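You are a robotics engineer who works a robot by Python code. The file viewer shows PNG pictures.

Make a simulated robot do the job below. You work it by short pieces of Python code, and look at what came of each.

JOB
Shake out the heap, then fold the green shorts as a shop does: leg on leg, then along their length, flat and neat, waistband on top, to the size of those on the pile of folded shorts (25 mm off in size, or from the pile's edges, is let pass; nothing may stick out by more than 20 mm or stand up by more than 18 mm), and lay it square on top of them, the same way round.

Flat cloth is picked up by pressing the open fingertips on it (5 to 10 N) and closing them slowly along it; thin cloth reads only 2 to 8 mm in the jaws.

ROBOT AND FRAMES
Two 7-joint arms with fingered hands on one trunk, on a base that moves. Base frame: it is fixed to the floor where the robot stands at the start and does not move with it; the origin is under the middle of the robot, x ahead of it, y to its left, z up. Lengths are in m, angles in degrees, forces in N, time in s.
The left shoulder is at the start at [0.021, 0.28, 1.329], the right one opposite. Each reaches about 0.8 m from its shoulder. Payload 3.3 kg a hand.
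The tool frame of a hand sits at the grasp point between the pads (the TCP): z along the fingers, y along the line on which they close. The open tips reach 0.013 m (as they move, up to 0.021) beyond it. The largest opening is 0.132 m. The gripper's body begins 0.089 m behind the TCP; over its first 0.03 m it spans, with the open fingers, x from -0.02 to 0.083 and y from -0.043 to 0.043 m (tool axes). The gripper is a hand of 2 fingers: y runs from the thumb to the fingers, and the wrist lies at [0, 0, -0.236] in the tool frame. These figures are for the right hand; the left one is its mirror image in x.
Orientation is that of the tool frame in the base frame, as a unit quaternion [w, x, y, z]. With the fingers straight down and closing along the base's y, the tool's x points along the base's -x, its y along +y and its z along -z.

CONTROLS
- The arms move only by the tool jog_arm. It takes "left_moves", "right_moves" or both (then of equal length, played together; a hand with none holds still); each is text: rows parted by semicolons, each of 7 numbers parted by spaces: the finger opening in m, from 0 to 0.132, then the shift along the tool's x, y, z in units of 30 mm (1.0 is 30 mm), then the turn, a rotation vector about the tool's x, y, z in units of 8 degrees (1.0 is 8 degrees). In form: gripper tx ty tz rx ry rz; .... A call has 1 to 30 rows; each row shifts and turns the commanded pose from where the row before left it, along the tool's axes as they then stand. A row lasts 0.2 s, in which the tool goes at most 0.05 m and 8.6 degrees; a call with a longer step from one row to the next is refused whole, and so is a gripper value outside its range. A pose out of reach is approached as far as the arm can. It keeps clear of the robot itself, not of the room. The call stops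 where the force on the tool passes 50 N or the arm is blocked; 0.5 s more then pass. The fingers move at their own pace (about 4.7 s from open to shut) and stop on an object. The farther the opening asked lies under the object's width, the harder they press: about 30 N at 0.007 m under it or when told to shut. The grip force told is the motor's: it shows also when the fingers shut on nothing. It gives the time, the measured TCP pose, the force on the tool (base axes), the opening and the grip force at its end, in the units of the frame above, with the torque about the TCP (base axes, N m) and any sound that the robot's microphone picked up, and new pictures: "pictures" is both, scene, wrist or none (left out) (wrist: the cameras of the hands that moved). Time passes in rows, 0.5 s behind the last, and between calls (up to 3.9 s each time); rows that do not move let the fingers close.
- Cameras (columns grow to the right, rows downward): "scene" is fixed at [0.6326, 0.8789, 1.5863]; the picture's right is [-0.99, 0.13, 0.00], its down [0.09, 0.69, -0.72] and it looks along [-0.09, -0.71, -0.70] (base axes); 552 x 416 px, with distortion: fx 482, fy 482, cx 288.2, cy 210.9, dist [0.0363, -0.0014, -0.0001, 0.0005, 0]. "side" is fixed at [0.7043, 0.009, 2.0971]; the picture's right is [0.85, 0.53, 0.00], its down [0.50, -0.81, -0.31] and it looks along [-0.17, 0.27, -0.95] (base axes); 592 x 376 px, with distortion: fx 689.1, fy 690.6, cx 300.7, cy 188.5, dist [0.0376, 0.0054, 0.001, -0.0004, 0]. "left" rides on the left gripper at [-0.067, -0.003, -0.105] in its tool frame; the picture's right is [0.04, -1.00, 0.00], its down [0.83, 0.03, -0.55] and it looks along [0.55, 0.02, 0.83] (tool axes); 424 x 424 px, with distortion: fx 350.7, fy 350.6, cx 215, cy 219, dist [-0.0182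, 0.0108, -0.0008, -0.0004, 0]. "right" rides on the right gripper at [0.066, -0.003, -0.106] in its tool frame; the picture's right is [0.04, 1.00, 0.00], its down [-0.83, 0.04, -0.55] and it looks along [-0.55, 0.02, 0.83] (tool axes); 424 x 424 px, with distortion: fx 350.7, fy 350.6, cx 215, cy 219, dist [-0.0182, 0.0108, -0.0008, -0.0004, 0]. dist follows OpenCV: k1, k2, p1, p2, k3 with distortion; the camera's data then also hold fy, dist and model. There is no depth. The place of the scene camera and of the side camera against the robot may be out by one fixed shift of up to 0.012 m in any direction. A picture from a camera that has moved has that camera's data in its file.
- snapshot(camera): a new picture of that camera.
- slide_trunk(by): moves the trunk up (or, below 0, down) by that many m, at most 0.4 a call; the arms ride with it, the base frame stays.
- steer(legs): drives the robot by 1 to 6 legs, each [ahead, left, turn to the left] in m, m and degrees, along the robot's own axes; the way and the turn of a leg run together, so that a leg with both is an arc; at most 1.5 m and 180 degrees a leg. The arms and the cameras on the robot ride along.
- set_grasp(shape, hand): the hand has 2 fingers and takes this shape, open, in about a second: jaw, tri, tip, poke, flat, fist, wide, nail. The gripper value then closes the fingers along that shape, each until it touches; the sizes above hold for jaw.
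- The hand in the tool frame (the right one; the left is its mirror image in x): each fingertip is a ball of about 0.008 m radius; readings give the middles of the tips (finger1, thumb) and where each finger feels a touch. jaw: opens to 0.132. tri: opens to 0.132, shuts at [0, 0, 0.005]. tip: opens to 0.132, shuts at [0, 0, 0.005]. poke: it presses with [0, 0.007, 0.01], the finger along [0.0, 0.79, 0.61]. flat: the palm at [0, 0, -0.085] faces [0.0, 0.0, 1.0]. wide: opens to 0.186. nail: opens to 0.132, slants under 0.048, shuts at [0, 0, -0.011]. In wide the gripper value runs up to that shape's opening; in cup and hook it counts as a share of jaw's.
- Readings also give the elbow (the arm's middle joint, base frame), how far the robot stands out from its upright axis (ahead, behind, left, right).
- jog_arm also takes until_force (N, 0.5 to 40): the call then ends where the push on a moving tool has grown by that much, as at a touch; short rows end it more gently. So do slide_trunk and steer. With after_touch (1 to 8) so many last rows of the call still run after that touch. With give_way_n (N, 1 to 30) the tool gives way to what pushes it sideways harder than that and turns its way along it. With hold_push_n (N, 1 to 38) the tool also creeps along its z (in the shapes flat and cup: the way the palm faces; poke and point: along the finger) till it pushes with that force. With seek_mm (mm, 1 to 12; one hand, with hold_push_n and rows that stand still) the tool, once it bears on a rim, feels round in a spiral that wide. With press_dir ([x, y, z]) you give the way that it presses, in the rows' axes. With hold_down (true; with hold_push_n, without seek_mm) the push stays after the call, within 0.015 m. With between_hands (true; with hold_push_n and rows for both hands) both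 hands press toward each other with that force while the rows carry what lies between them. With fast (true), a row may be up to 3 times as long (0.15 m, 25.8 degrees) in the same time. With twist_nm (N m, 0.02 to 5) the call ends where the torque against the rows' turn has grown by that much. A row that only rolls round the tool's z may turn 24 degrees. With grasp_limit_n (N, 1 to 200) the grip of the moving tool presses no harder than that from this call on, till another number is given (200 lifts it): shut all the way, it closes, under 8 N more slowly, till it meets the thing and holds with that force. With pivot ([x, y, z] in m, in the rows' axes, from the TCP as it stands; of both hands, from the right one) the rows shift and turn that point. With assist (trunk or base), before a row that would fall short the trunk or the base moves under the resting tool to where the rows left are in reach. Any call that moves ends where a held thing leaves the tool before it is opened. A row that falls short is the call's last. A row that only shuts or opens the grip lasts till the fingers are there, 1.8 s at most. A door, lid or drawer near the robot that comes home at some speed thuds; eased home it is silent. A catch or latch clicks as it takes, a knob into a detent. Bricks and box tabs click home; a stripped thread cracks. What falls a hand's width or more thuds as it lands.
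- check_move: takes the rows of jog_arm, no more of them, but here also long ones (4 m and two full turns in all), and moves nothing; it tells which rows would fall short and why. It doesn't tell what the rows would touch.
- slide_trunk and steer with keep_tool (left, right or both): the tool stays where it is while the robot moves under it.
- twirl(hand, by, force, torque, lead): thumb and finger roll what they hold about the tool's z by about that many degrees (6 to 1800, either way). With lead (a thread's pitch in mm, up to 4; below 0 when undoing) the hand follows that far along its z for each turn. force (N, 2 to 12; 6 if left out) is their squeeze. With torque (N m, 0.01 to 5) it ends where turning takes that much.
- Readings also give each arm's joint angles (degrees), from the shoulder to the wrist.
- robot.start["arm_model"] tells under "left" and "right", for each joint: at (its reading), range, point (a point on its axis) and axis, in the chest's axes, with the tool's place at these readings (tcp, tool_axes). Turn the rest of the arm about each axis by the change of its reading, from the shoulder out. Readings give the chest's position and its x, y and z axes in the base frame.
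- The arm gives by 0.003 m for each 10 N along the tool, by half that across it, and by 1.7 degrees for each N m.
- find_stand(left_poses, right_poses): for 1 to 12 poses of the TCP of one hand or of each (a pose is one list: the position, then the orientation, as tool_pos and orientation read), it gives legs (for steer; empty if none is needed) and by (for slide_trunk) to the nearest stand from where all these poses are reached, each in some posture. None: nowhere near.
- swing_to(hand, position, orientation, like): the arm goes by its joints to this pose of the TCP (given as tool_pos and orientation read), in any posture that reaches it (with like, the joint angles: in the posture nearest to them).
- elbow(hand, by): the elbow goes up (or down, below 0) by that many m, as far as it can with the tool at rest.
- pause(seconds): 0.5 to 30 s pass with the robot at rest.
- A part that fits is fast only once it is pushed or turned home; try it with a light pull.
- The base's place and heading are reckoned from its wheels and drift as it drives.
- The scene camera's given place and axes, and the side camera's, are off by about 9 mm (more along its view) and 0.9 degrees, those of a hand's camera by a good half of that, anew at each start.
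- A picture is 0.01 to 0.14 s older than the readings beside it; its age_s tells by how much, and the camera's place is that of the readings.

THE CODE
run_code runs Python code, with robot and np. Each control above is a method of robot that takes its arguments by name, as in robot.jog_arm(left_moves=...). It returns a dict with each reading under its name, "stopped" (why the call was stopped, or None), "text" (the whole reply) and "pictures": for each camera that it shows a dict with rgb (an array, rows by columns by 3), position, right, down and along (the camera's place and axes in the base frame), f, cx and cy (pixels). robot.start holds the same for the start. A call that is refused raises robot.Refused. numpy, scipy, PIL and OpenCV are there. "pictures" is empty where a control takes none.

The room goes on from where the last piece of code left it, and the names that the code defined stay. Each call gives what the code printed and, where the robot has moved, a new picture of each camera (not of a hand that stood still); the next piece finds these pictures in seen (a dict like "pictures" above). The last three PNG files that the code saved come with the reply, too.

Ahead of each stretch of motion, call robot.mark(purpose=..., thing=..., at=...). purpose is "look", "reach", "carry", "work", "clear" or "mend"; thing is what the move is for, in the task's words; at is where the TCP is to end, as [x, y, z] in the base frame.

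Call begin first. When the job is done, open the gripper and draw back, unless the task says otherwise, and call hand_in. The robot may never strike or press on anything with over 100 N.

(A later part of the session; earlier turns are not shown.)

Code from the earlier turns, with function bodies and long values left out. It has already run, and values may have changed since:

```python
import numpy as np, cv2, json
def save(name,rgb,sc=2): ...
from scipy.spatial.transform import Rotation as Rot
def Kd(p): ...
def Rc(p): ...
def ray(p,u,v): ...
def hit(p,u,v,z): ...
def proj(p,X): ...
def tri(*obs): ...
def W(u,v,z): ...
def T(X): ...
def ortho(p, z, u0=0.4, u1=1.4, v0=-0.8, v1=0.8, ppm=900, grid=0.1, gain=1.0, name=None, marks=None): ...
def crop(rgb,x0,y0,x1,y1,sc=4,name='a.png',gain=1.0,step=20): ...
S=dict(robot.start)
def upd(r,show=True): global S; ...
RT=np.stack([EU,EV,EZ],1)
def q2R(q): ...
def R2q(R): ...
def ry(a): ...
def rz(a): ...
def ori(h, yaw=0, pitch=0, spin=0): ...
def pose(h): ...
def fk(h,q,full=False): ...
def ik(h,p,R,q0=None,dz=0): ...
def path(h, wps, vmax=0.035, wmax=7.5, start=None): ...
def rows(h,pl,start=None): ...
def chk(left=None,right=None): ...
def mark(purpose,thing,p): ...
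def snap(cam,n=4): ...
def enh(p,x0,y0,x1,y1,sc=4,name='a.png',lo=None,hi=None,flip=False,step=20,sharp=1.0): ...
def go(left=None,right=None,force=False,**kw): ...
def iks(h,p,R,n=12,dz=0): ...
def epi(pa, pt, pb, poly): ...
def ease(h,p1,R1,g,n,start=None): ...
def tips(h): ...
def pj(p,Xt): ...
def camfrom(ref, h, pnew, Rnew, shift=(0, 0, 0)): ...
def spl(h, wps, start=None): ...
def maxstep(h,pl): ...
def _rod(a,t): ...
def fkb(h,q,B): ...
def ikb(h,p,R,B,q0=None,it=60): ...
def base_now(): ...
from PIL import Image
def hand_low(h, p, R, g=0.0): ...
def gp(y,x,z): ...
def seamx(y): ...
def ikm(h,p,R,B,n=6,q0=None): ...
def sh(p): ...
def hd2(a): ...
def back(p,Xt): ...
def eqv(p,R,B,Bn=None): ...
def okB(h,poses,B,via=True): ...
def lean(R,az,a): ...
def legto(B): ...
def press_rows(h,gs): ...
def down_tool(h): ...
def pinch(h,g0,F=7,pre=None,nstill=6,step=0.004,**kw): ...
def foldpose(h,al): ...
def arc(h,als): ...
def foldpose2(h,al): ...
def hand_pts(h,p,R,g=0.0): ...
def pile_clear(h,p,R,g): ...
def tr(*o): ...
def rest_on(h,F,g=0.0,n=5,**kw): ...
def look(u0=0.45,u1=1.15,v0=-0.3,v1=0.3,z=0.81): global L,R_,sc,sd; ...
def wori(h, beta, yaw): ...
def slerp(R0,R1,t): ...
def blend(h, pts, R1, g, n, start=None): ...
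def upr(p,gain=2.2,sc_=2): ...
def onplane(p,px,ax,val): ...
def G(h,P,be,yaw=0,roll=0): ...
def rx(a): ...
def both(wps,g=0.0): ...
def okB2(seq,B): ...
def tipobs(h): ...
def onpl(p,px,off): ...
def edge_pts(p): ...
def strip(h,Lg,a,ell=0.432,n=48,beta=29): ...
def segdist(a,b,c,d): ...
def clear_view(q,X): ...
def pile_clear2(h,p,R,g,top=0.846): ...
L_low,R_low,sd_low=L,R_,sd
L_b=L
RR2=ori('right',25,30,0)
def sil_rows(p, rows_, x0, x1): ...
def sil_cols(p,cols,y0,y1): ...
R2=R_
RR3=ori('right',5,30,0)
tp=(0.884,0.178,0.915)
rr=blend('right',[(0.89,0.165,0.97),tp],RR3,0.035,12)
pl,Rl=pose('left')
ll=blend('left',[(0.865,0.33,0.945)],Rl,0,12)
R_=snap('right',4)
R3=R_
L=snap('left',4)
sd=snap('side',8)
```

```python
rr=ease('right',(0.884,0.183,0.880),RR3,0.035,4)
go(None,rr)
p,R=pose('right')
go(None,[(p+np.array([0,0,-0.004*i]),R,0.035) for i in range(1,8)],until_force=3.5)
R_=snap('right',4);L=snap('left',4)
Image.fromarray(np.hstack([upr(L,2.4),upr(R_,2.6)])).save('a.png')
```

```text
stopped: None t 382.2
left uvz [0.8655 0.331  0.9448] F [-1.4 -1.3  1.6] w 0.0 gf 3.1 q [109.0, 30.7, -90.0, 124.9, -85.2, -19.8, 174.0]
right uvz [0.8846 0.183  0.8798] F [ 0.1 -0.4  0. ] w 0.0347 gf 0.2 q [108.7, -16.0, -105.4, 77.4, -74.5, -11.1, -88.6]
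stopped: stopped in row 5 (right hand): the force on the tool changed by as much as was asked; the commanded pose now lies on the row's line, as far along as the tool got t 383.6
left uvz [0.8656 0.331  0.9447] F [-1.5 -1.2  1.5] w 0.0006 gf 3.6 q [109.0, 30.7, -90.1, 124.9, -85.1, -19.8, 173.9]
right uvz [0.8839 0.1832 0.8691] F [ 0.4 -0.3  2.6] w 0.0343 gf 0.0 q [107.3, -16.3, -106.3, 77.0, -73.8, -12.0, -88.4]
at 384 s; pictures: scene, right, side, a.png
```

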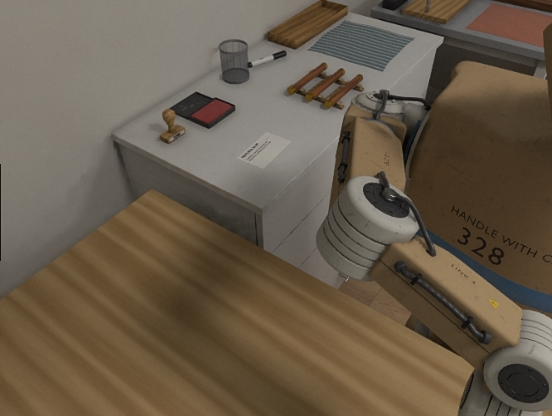

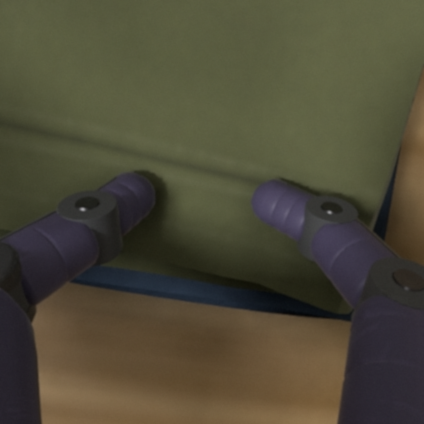

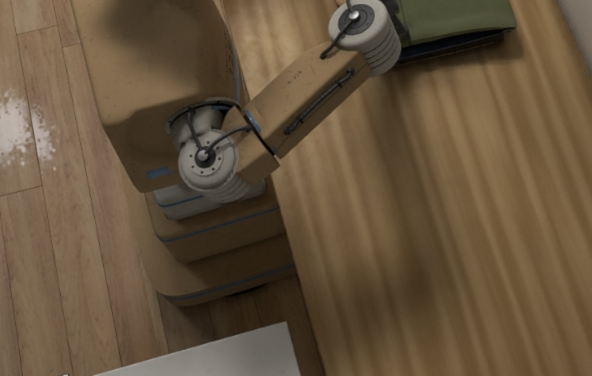

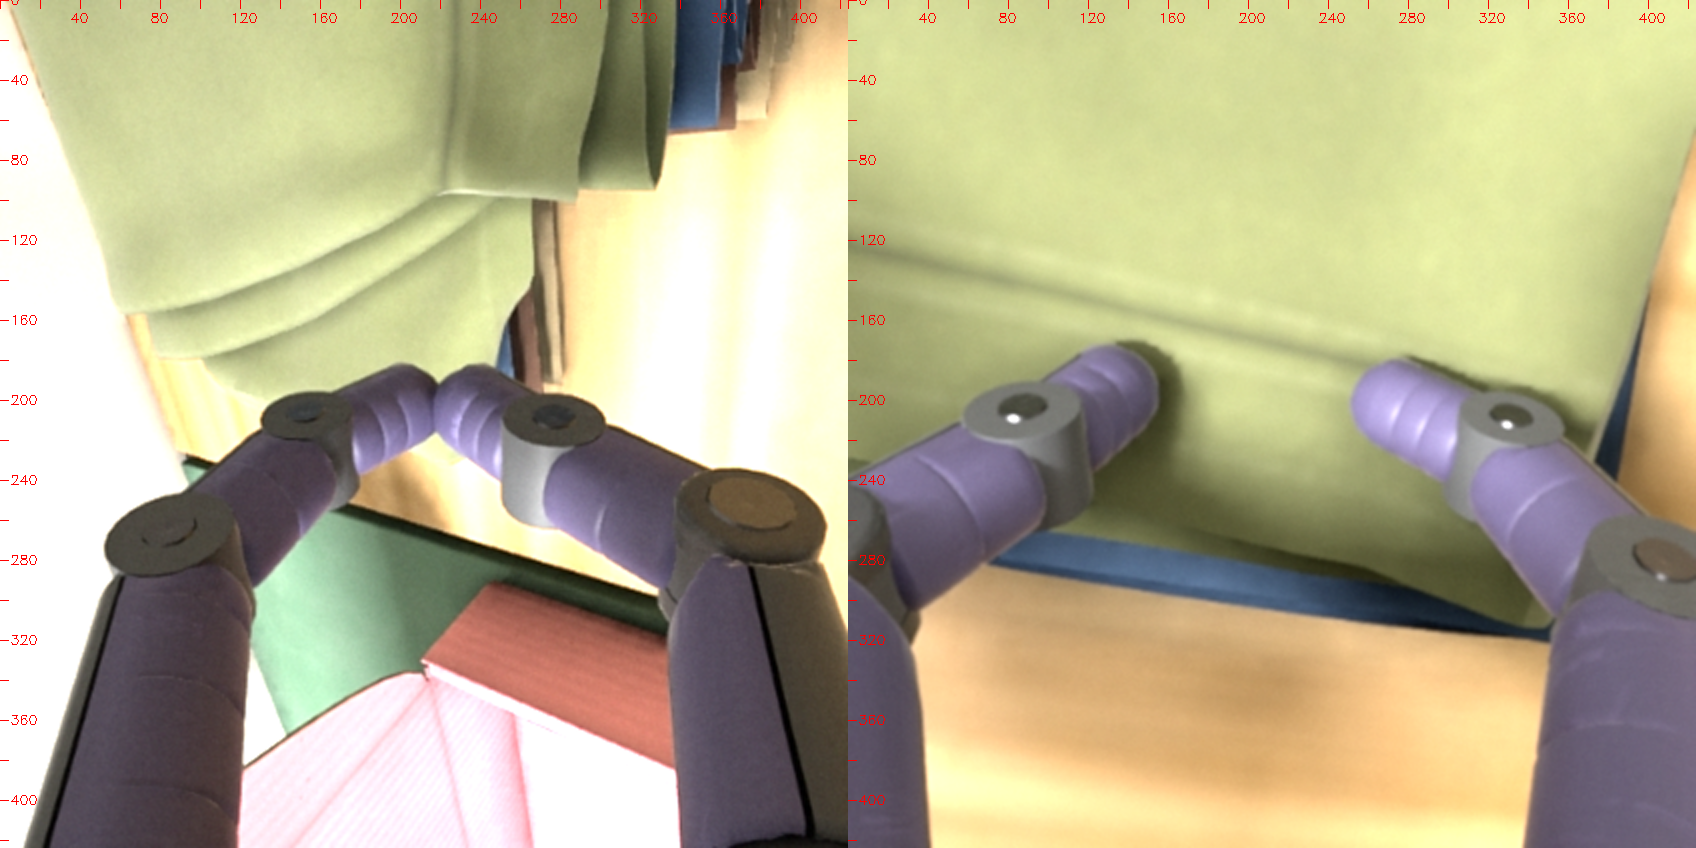

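```python
p,R=pose('right')
go(None,ease('right',p+np.array([-0.003,-0.018,-0.001]),R,0.035,6))
R_=snap('right',4);L=snap('left',4);sd=snap('side',8)
Image.fromarray(np.hstack([upr(L,2.4),upr(R_,2.6)])).save('a.png')
ortho(sd,0.862,0.78,1.18,0.0,0.30,ppm=2200,gain=2.4,name='c.png',grid=0.05)
```

```text
stopped: None t 385.3
left uvz [0.8654 0.331  0.945 ] F [-1.4 -1.3  1.6] w 0.0006 gf 2.9 q [109.0, 30.7, -90.1, 124.9, -85.1, -19.8, 173.9]
right uvz [0.8811 0.1659 0.8682] F [0.2 1.7 3.2] w 0.0349 gf 0.1 q [109.8, -13.3, -109.2, 84.0, -71.1, -11.3, -84.6]
at 385 s; pictures: scene, right, side, a.png, c.png
```

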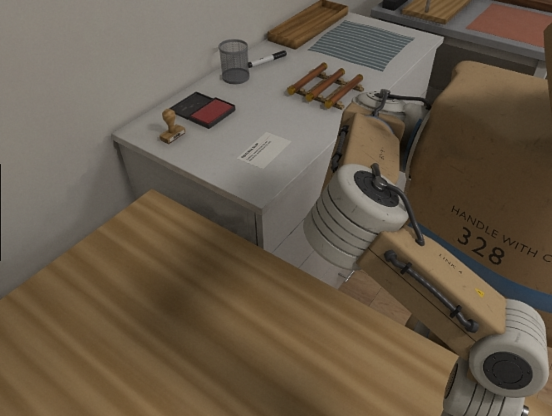

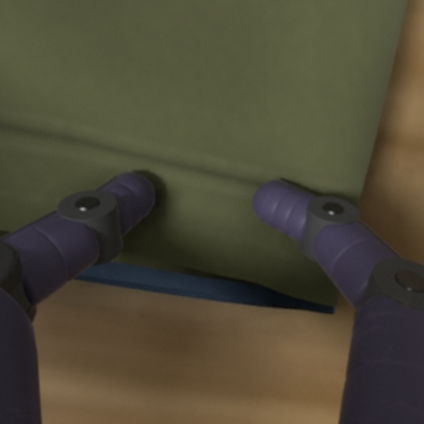

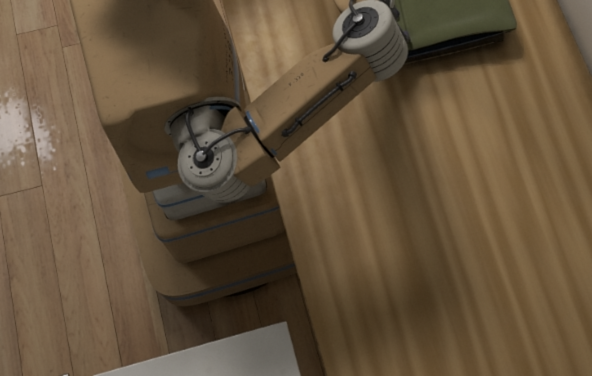

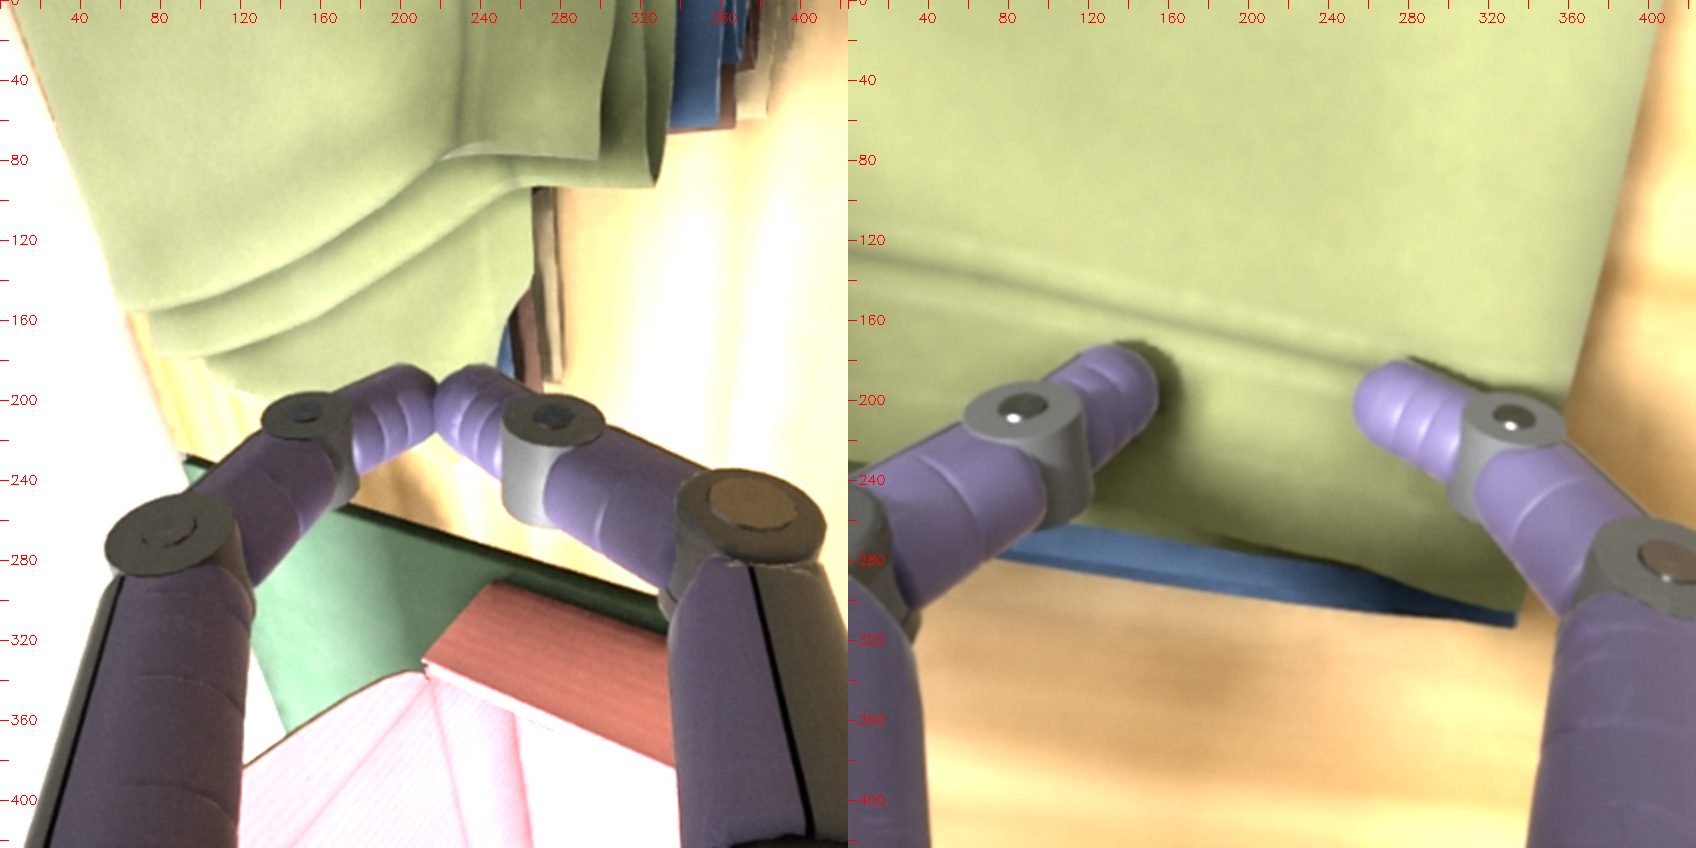

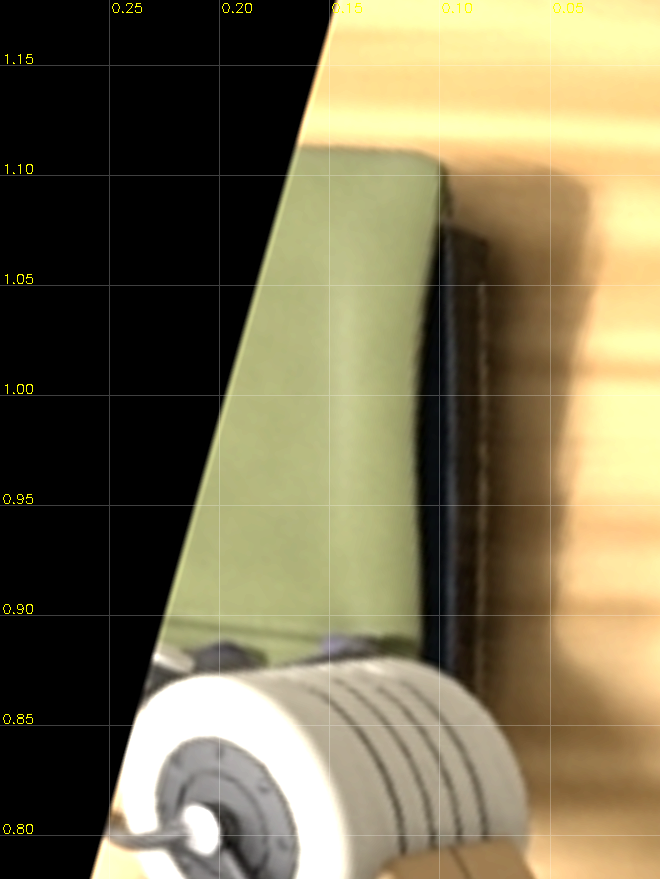

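```python
p,R=pose('right')
rr=[(p+np.array([0,-0.0022*i,-0.0003*i]),R,0.035+0.0044*i) for i in range(1,5)]
rr+=[rr[-1]]*3
mark('work','green shorts: crease the centre fold',rr[-1][0])
go(None,rr)
p,R=pose('right')
tp=(0.91,0.150,0.96)
mark('clear','green shorts',tp)
go(None,blend('right',[p+np.array([0,0,0.05]),tp],ori('right',10,40,0),0.10,8))
R_=snap('right',4);R4=R_;L=snap('left',4);sd=snap('side',8)
Image.fromarray(np.hstack([upr(L,2.4),upr(R_,2.4)])).save('a.png')
ortho(sd,0.862,0.78,1.18,0.0,0.30,ppm=2200,gain=2.4,name='c.png',grid=0.05)
ortho(R_,0.862,0.80,1.16,0.03,0.42,ppm=2400,gain=2.2,name='b.png',grid=0.05)
```

```text
stopped: None t 387.2
left uvz [0.8654 0.331  0.9449] F [-1.5 -1.2  1.6] w 0.0006 gf 2.9 q [109.0, 30.7, -90.1, 124.9, -85.2, -19.8, 173.9]
right uvz [0.8812 0.1565 0.8665] F [-0.3 -0.1  1.2] w 0.0198 gf 4.2 q [109.7, -11.7, -109.2, 86.1, -71.2, -11.9, -84.2]
stopped: None t 389.4
left uvz [0.8655 0.3309 0.9448] F [-1.4 -1.3  1.3] w 0.0006 gf 2.8 q [108.9, 30.8, -90.1, 124.9, -85.1, -19.9, 173.8]
right uvz [0.9097 0.1497 0.9593] F [-0.1 -0.6 -0.1] w 0.1006 gf 0.1 q [122.3, -6.4, -108.1, 94.5, -69.0, -12.6, -86.0]
at 389 s; pictures: scene, right, side, a.png, c.png, b.png
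```

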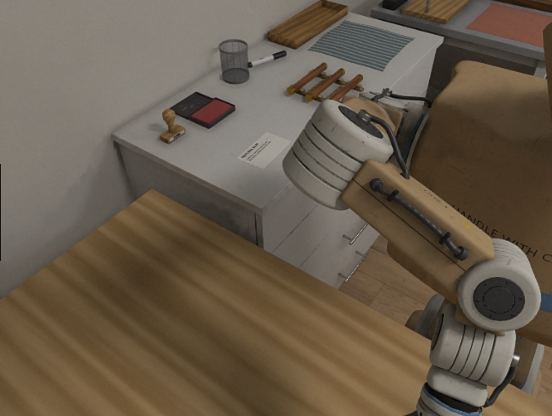

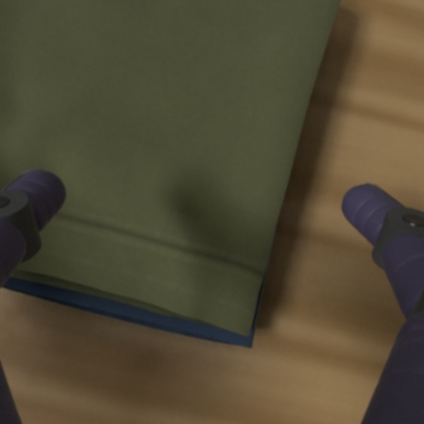

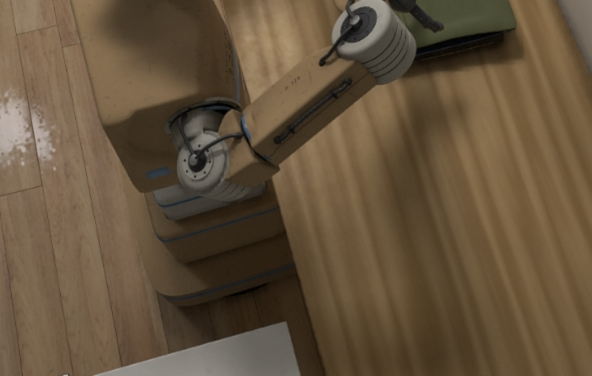

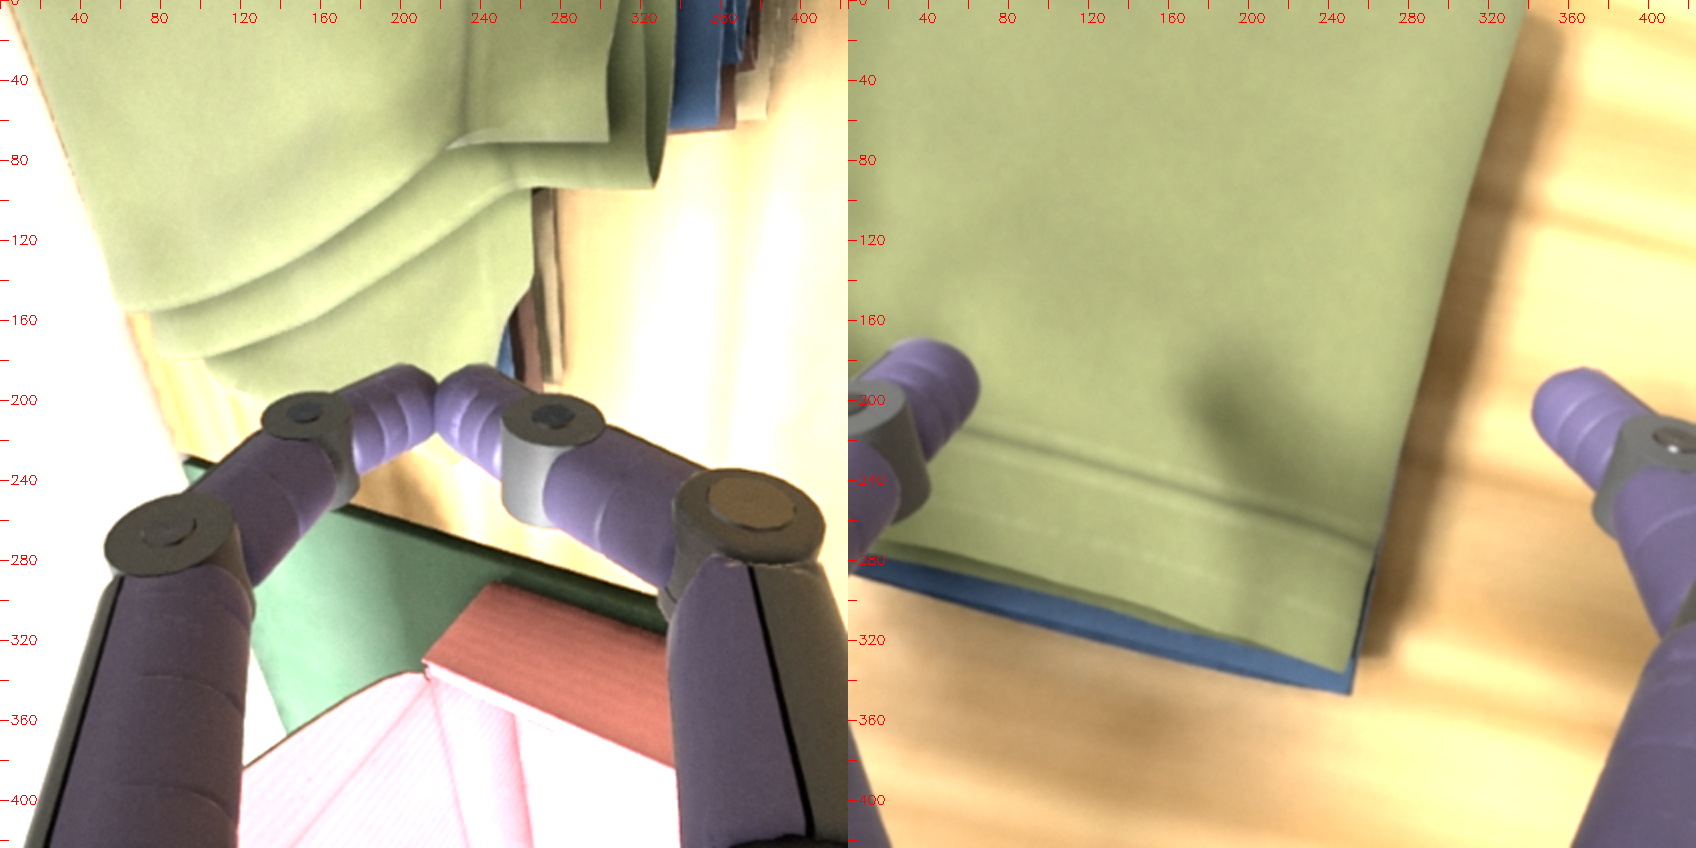

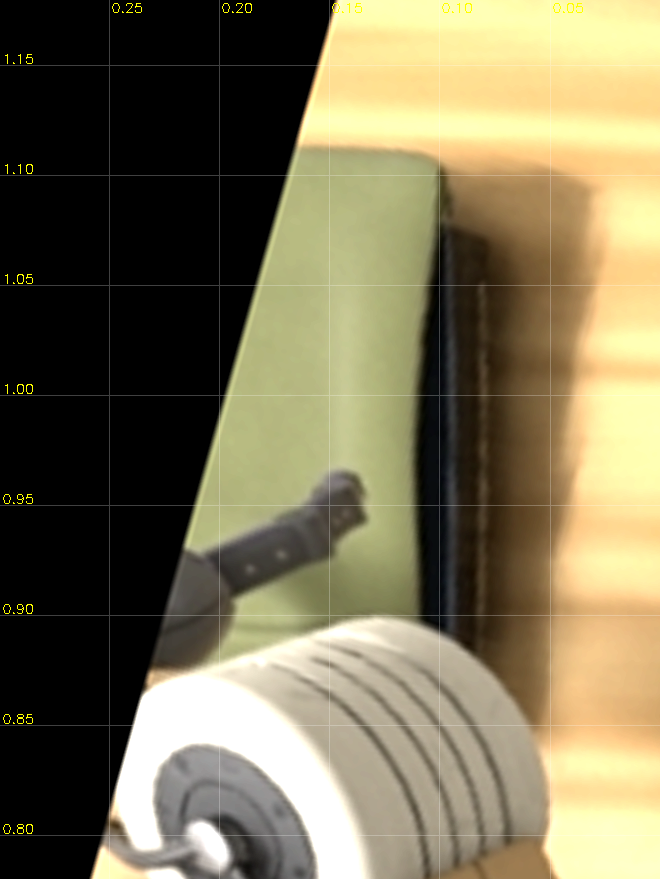

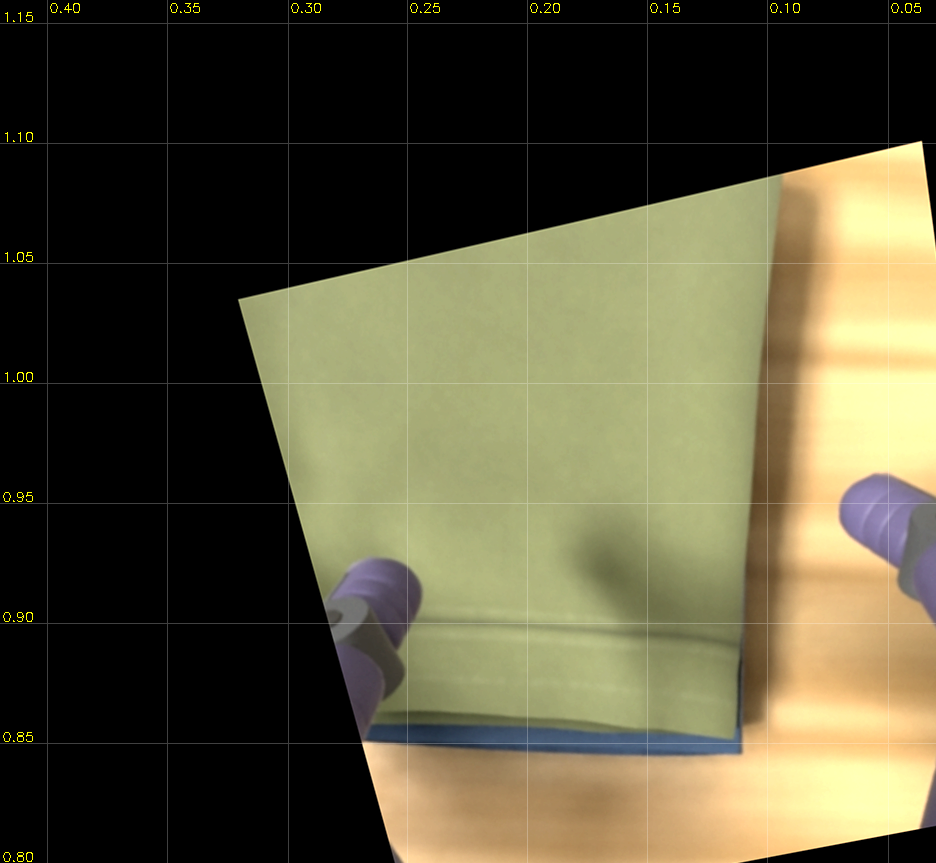

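```python
def tool_from_pic(p,h):
    Cb=np.array([p['right'],p['down'],p['along']]).T
    if h=='left': Ct=np.array([[0.04,-1,0],[0.83,0.03,-0.55],[0.55,0.02,0.83]]).T;c=np.array([-0.067,-0.003,-0.105])
    else: Ct=np.array([[0.04,1,0],[-0.83,0.04,-0.55],[-0.55,0.02,0.83]]).T;c=np.array([0.066,-0.003,-0.106])
    Rb=Rot.from_matrix(Cb@np.linalg.inv(Ct)).as_matrix();return T(np.array(p['position'])-Rb@c),RT.T@Rb
for n_,p,h in (('L_low',L_low,'left'),('R_low',R_low,'right')):
    a,b=tool_from_pic(p,h);print(n_,T(np.array(p['position'])).round(3),T(np.array(p['along'])).round(2),a.round(3));print(b.round(2))
print(base_now())
print(robot.start['arm_model']['right'] if 0 else [ (j.get('range')) for j in (robot.start['arm_model']['right']['joints'] if isinstance(robot.start['arm_model']['right'],dict) and 'joints' in robot.start['arm_model']['right'] else [])])
```

```text
L_low [0.672 0.296 0.967] [ 0.93  0.07 -0.36] [0.788 0.302 0.922]
[[ 0.45  0.38  0.81]
 [ 0.87  0.02 -0.5 ]
 [-0.21  0.93 -0.32]]
R_low [ 0.751 -0.005  0.948] [ 0.39  0.9  -0.21] [0.802 0.105 0.919]
[[ 0.48 -0.38  0.79]
 [-0.86 -0.03  0.5 ]
 [-0.16 -0.93 -0.34]]
[np.float64(0.4125807699823833), np.float64(0.1375610709493922), 2.200000000000003, -0.1986000000000001]
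[]
at 389 s; pictures: none, as the robot has not moved
```

```python
pats=[((0.935,0.172,0.8672),40,0.092),((0.985,0.170,0.8668),46,0.092),((1.035,0.167,0.8662),53,0.090),((1.098,0.168,0.8660),60,0.066)]
rr=[];st=pose('right')
for k,(pp,pt,g) in enumerate(pats):
    Rk=ori('right',5,pt,0)
    ctrl=[(pp[0],pp[1],0.92),pp] if k==0 else [(st[0][0],st[0][1],0.918),(pp[0],pp[1],0.918),pp]
    seg=blend('right',ctrl,Rk,g,6 if k!=3 else 7,start=st);seg+=[seg[-1]];rr+=seg;st=seg[-1]
print(len(rr));chk(None,rr)
for x in rr: print(x[0].round(3),round(hand_low('right',x[0],x[1],x[2]),3))
```

```text
29
every row is in reach
right fingertips at the last pose, as now bent (base frame): [[0.67, 0.889, 0.864], [0.577, 0.961, 0.864]]
[0.914 0.153 0.953] 0.941
[0.921 0.159 0.939] 0.927
[0.929 0.166 0.917] 0.905
[0.933 0.171 0.893] 0.881
[0.935 0.172 0.876] 0.864
[0.935 0.172 0.867] 0.855
[0.935 0.172 0.867] 0.855
[0.936 0.172 0.879] 0.867
[0.943 0.172 0.896] 0.884
[0.96  0.171 0.905] 0.894
[0.977 0.17  0.896] 0.884
[0.984 0.17  0.879] 0.867
[0.985 0.17  0.867] 0.855
[0.985 0.17  0.867] 0.855
[0.986 0.17  0.879] 0.867
[0.993 0.17  0.896] 0.884
[1.01  0.168 0.905] 0.894
[1.027 0.167 0.895] 0.884
[1.034 0.167 0.878] 0.867
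[1.035 0.167 0.866] 0.855
[1.035 0.167 0.866] 0.855
[1.036 0.167 0.876] 0.865
[1.041 0.167 0.89 ] 0.879
[1.056 0.167 0.903] 0.892
[1.077 0.168 0.903] 0.892
[1.092 0.168 0.89 ] 0.88
[1.097 0.168 0.876] 0.865
[1.098 0.168 0.866] 0.855
[1.098 0.168 0.866] 0.855
at 389 s; pictures: scene, side
```

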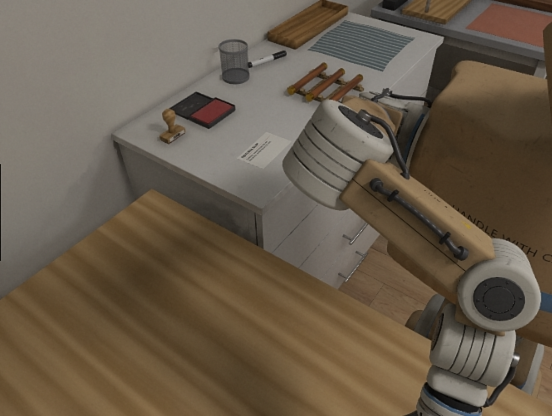

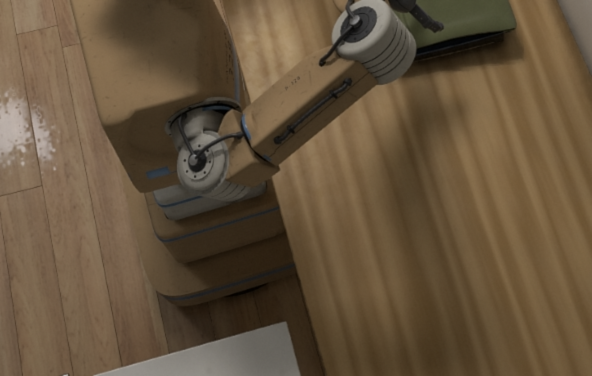

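```python
print(S['right_fingertips'])
ft=np.array(S['right_fingertips'])
pats=[((0.940,0.1760),42),((0.995,0.1740),48),((1.050,0.1720),55)]
rr=[];st=pose('right')
for k,(pp,pt) in enumerate(pats):
    Rk=ori('right',5,pt,0)
    z=0.8555+0.008-min((Rk@f)[2] for f in ft);pp=(pp[0],pp[1],z);print(pp,[(np.array(pp)+Rk@f).round(3) for f in ft])
    ctrl=[(pp[0],pp[1],0.92),pp] if k==0 else [(st[0][0],st[0][1],0.92),(pp[0],pp[1],0.92),pp]
    seg=blend('right',ctrl,Rk,0.10,7,start=st);seg+=[seg[-1]]*2;rr+=seg;st=seg[-1]
mark('work','green shorts: pat the centre fold flat',rr[-1][0])
go(None,rr)
R_=snap('right',4);L=snap('left',4)
Image.fromarray(np.hstack([upr(L,2.4),upr(R_,2.4)])).save('a.png')
```

```text
[[0.0004, 0.0588, 0.0053], [-0.0003, -0.0587, 0.0047]]
(0.94, 0.176, np.float64(0.8671935198616515)) [array([0.949, 0.118, 0.864]), array([0.938, 0.235, 0.864])]
(0.995, 0.174, np.float64(0.8668678572975299)) [array([1.004, 0.116, 0.864]), array([0.993, 0.233, 0.864])]
(1.05, 0.172, np.float64(0.8664415548641367)) [array([1.06 , 0.114, 0.864]), array([1.049, 0.231, 0.864])]
stopped: None t 395.0
left uvz [0.8655 0.3308 0.9449] F [-1.5 -1.2  1.5] w 0.0015 gf 3.6 q [109.2, 30.7, -90.2, 125.0, -85.0, -19.7, 174.0]
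right uvz [1.0502 0.1723 0.8679] F [-0.2 -0.8  2.9] w 0.1003 gf 0.0 q [95.3, -15.4, -116.9, 52.8, -47.2, -32.9, -114.9]
at 395 s; pictures: scene, right, side, a.png
```

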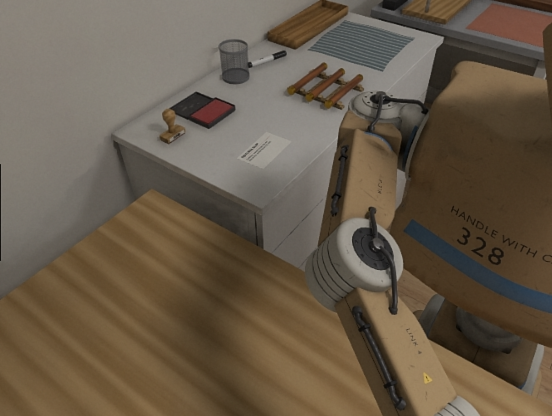

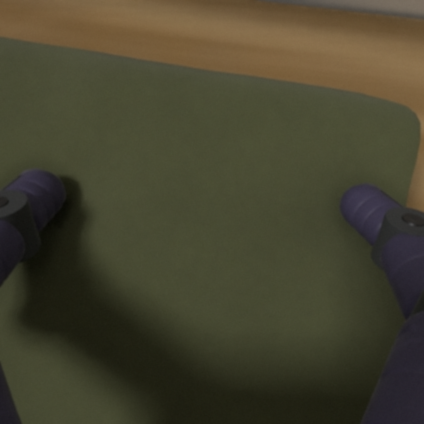

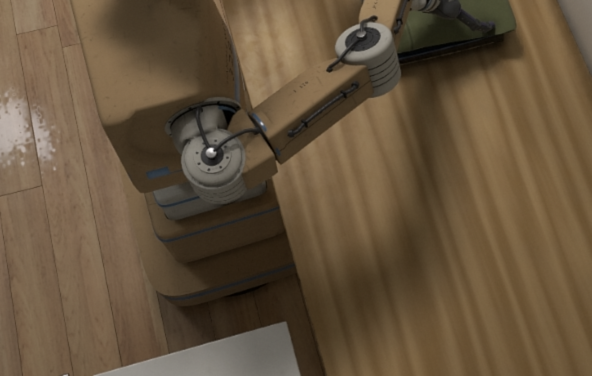

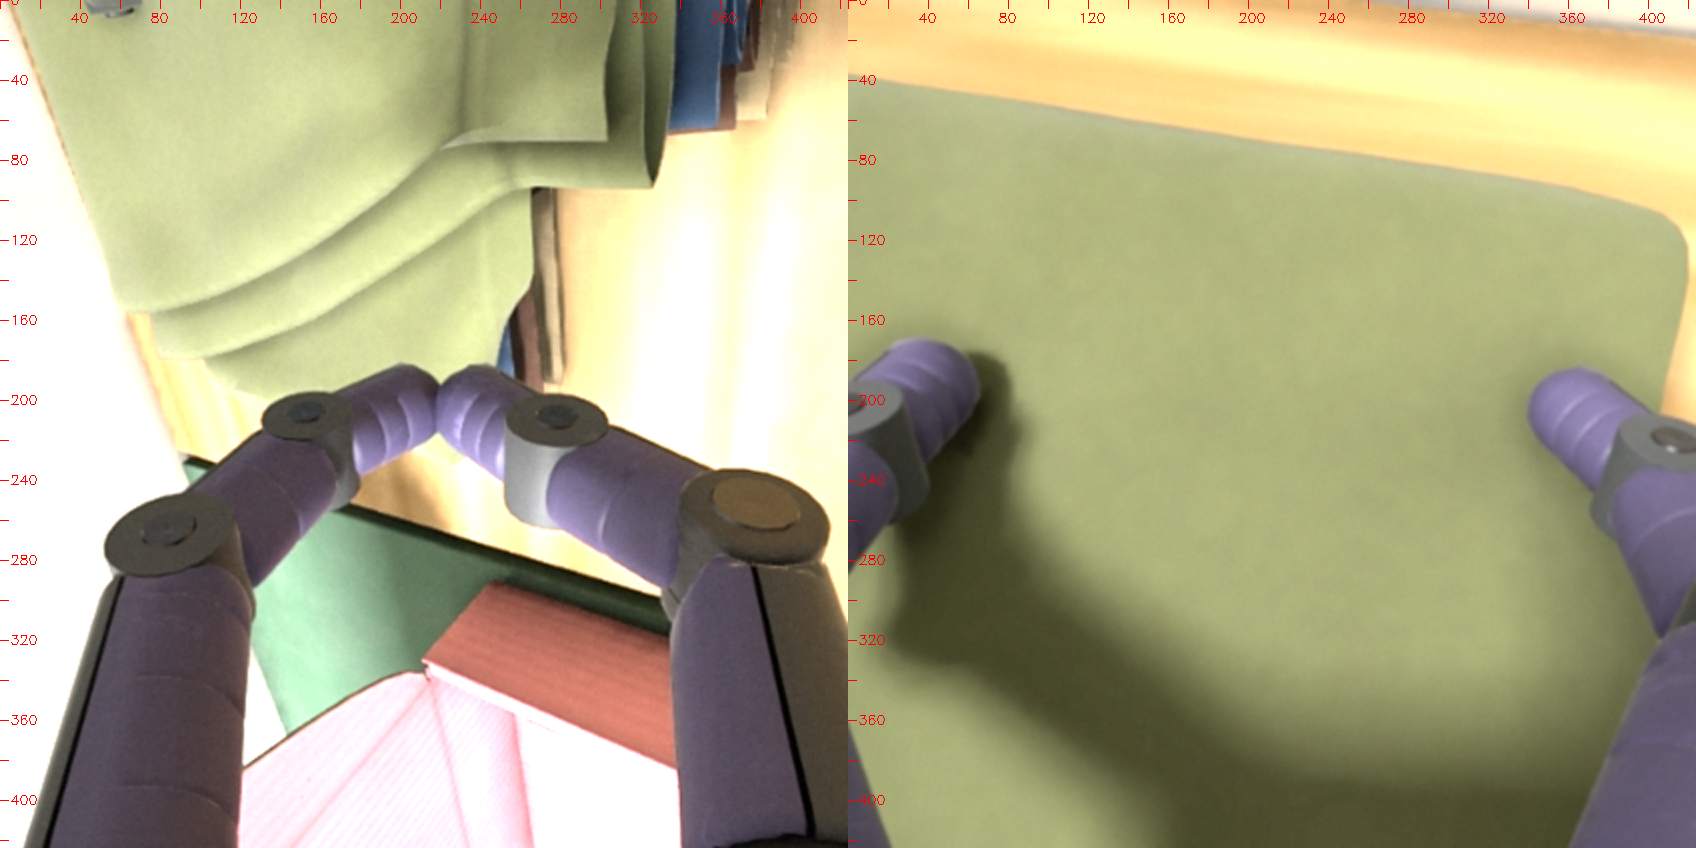

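```python
for sp in (90,-90): print(sp,ori('right',25,72,sp).round(2).tolist())
pL,RLl=tool_from_pic(L_low,'left')
p,R=pose('right')
for sp in (90,-90):
    Rk=ori('right',22,72,sp)
    if Rk[1,0]<0: RRl=Rk
tpR=(0.875,0.0,0.912)
rr=ease('right',p+np.array([0,0,0.03]),R,0.10,3)
rr=blend('right',[p+np.array([0,0,0.13]),(0.93,0.03,1.02),tpR],RRl,0.10,22)
ll=blend('left',[(0.80,0.32,0.97),(0.775,0.30,0.915)],RLl,0.10,22)
chk(ll,rr)
for x,y in zip(rr,ll): print(x[0].round(3),round(hand_low('right',x[0],x[1],x[2]),3),y[0].round(3),round(hand_low('left',y[0],y[1],y[2]),3))
```

```text
90 [[-0.42, 0.28, 0.86], [0.91, 0.13, 0.4], [0.0, 0.95, -0.31]]
-90 [[0.42, -0.28, 0.86], [-0.91, -0.13, 0.4], [0.0, -0.95, -0.31]]
left hand would fall short: row 2, 5, 7, 9, 13, 14, 15, 16, 17, 19 (row 2: joint 5, 7 at its end (1 is at the shoulder); short by 0.004 m and 1.0 degrees; the last pose is in reach with the trunk moved by 0.05 m; with assist the robot looks for a place from which the rows are in reach)
left fingertips at the last pose, as now bent (base frame): [[0.311, 0.776, 0.92], [0.306, 0.772, 0.907]]
right fingertips at the last pose, as now bent (base frame): [[0.588, 0.631, 0.854], [0.601, 0.665, 0.965]]
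[1.05  0.172 0.875] 0.862 [0.863 0.33  0.946] 0.899
[1.05  0.172 0.883] 0.868 [0.86  0.33  0.947] 0.899
[1.049 0.171 0.892] 0.875 [0.857 0.329 0.948] 0.899
[1.047 0.169 0.902] 0.883 [0.853 0.329 0.949] 0.9
[1.044 0.165 0.914] 0.892 [0.849 0.328 0.95 ] 0.9
[1.04  0.16  0.927] 0.901 [0.843 0.327 0.951] 0.9
[1.033 0.153 0.941] 0.911 [0.837 0.325 0.952] 0.9
[1.024 0.142 0.954] 0.919 [0.831 0.324 0.953] 0.899
[1.013 0.129 0.965] 0.926 [0.824 0.322 0.953] 0.898
[0.999 0.114 0.974] 0.93 [0.817 0.32  0.952] 0.895
[0.983 0.097 0.979] 0.931 [0.81  0.318 0.95 ] 0.892
[0.967 0.08  0.981] 0.928 [0.804 0.315 0.947] 0.888
[0.951 0.064 0.979] 0.923 [0.798 0.313 0.944] 0.884
[0.935 0.049 0.974] 0.915 [0.793 0.311 0.94 ] 0.879
[0.921 0.036 0.966] 0.905 [0.789 0.309 0.936] 0.874
[0.91  0.025 0.957] 0.895 [0.785 0.307 0.932] 0.87
[0.9   0.017 0.948] 0.884 [0.782 0.305 0.928] 0.865
[0.892 0.011 0.939] 0.875 [0.78  0.304 0.925] 0.861
[0.886 0.007 0.931] 0.866 [0.778 0.303 0.922] 0.858
[0.882 0.004 0.924] 0.859 [0.777 0.302 0.919] 0.855
[0.878 0.002 0.918] 0.852 [0.776 0.301 0.917] 0.853
[0.875 0.    0.912] 0.846 [0.775 0.3   0.915] 0.851
at 395 s; pictures: scene, side
```

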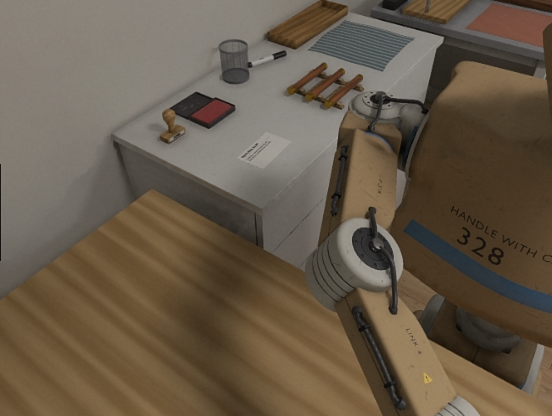

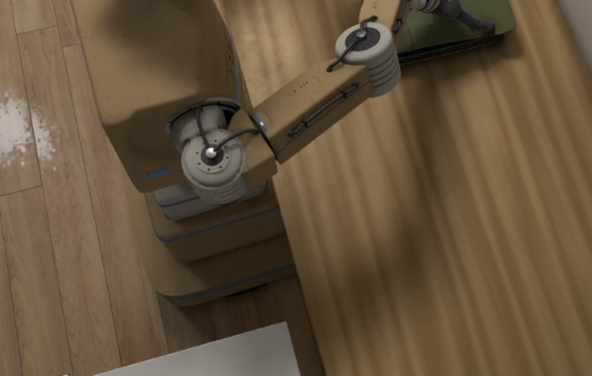

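```python
p,R=pose('right')
RRl=ori('right',22,78,-90);tpR=(0.875,0.0,0.898)
rr=blend('right',[p+np.array([0,0,0.15]),(0.92,0.02,1.02),tpR],RRl,0.10,22)
chk(None,rr)
mark('look','green shorts: check how flat they lie',tpR)
go(None,rr)
R_=snap('right',6);R5=R_;L=snap('left',4);sd=snap('side',10)
im=upr(R_,2.2);Image.fromarray(np.ascontiguousarray(np.rot90(im,-1))).save('a.png')
ortho(sd,0.862,0.78,1.18,0.0,0.30,ppm=2200,gain=2.4,name='c.png',grid=0.05)
print(T(np.array(R_['position'])))
```

```text
every row is in reach
right fingertips at the last pose, as now bent (base frame): [[0.591, 0.636, 0.839], [0.599, 0.659, 0.953]]
stopped: None t 400.6
left uvz [0.8655 0.3298 0.945 ] F [-1.3 -1.2  1.4] w 0.0 gf 2.8 q [109.5, 30.8, -90.7, 124.8, -84.5, -19.6, 173.7]
right uvz [8.748e-01 2.000e-04 8.962e-01] F [-0.2 -0.4  0.3] w 0.1003 gf 0.0 q [49.5, 43.4, -105.8, 131.8, 71.3, -43.8, -160.6]
[ 0.80451998 -0.09961293  0.9211    ]
at 401 s; pictures: scene, right, side, a.png, c.png
```

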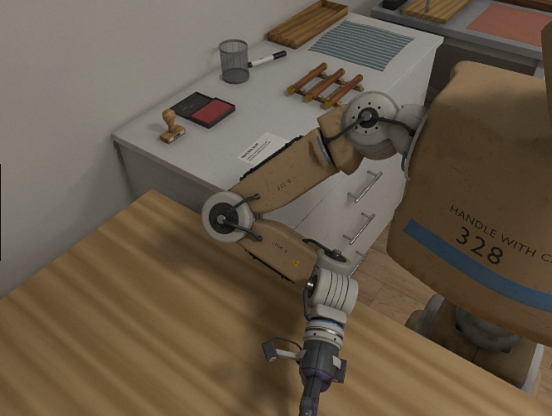

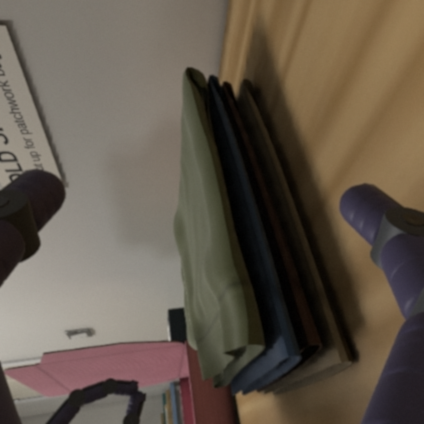

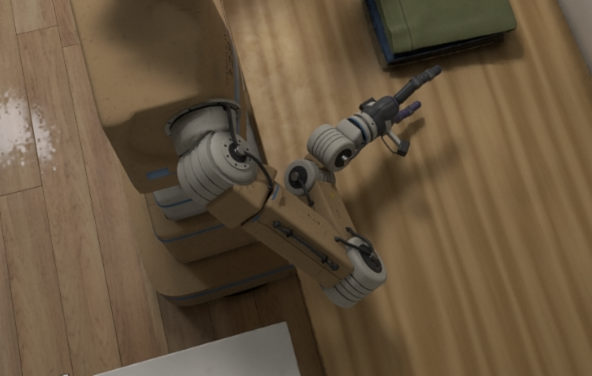

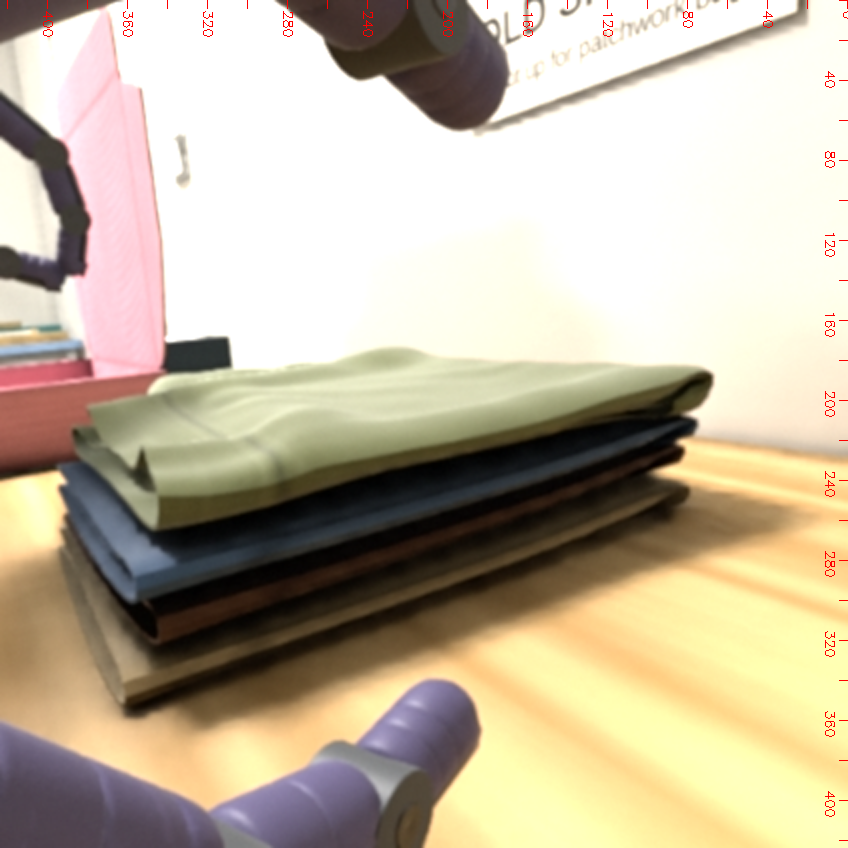

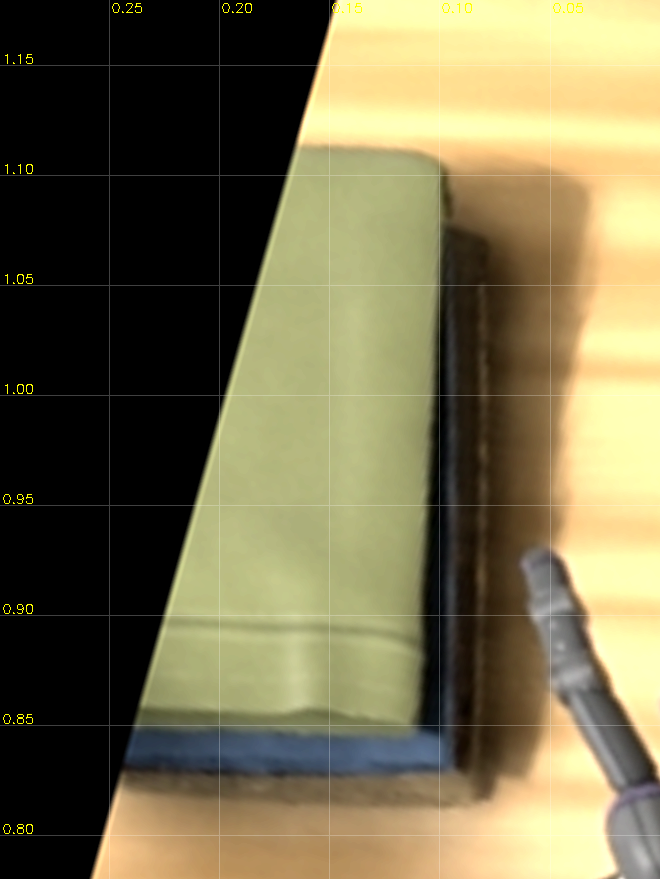

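```python
def rot_enh(p,x0,y0,x1,y1,sc,name,lo=10,hi=125):
    a=p['f32'][y0:y1,x0:x1];a=cv2.resize(a,None,fx=sc,fy=sc,interpolation=cv2.INTER_CUBIC);a=a+0.8*(a-cv2.GaussianBlur(a,(0,0),sc*2.0))
    im=np.ascontiguousarray(np.rot90(np.clip((a-lo)/(hi-lo)*255,0,255).astype(np.uint8),-1));H,Wd=im.shape[:2]
    for x in range((x0//10+1)*10,x1,10):
        Y=int((x-x0+.5)*sc);cv2.line(im,(0,Y),(8,Y),(255,0,0),1);cv2.putText(im,str(x),(10,Y+4),0,0.4,(255,0,0),1)
    for y in range((y0//20+1)*20,y1,20):
        X=Wd-int((y-y0+.5)*sc);cv2.line(im,(X,0),(X,8),(255,0,0),1);cv2.putText(im,str(y),(X-12,20),0,0.4,(255,0,0),1)
    Image.fromarray(im).save(name)
rot_enh(R5,155,55,365,405,5,'a.png')
for n_,px,ax,vals in [('hump',(174,228),0,(1.09,1.10,1.11)),('fold',(180,190),0,(1.10,1.11)),('fold',(182,150),0,(1.10,1.11)),('fold',(183,110),0,(1.10,1.11)),('corner',(183,78),0,(1.10,1.11)),
  ('pleat',(223,353),1,(0.16,0.165)),('waist corner top',(246,345),1,(0.118,)),('waist corner bottom',(263,345),1,(0.115,)),('blue corner top',(288,357),1,(0.108,)),('blue corner bot',(300,357),1,(0.108,)),('table',(356,360),2,(0.801,)),
  ('left waist',(203,379),1,(0.295,)),('seam',(185,290),1,(0.32,0.34)),('leg corner',(188,340),1,(0.39,)),('blue far',(210,76),1,(0.105,)),('edge mid',(224,220),1,(0.105,)),('ridge mid',(207,240),1,(0.125,0.14))]:
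    print(n_,px,[onplane(R5,px,ax,v) for v in vals])
```

```text
hump (174, 228) [array([1.09  , 0.3408, 0.8798]), array([1.1   , 0.3562, 0.8784]), array([1.11  , 0.3717, 0.8769])]
fold (180, 190) [array([1.1   , 0.2645, 0.8726]), array([1.11  , 0.2769, 0.8709])]
fold (182, 150) [array([1.1   , 0.1913, 0.873 ]), array([1.11  , 0.2011, 0.8714])]
fold (183, 110) [array([1.1   , 0.1345, 0.8744]), array([1.11  , 0.1424, 0.8729])]
corner (183, 78) [array([1.1   , 0.0976, 0.8761]), array([1.11  , 0.1043, 0.8746])]
pleat (223, 353) [array([0.8623, 0.16  , 0.8734]), array([0.8634, 0.165 , 0.8725])]
waist corner top (246, 345) [array([0.8556, 0.118 , 0.8661])]
waist corner bottom (263, 345) [array([0.8533, 0.115 , 0.8563])]
blue corner top (288, 357) [array([0.8429, 0.108 , 0.8453])]
blue corner bot (300, 357) [array([0.8418, 0.108 , 0.8381])]
table (356, 360) [array([0.8358, 0.1138, 0.801 ])]
left waist (203, 379) [array([0.8694, 0.295 , 0.8745])]
seam (185, 290) [array([0.9812, 0.32  , 0.8781]), array([0.9897, 0.34  , 0.876 ])]
leg corner (188, 340) [array([0.9374, 0.39  , 0.876 ])]
blue far (210, 76) [array([1.1147, 0.105 , 0.8468])]
edge mid (224, 220) [array([0.9406, 0.105 , 0.8657])]
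ridge mid (207, 240) [array([0.937 , 0.125 , 0.8766]), array([0.9459, 0.14  , 0.8737])]
at 401 s; pictures: a.png
```

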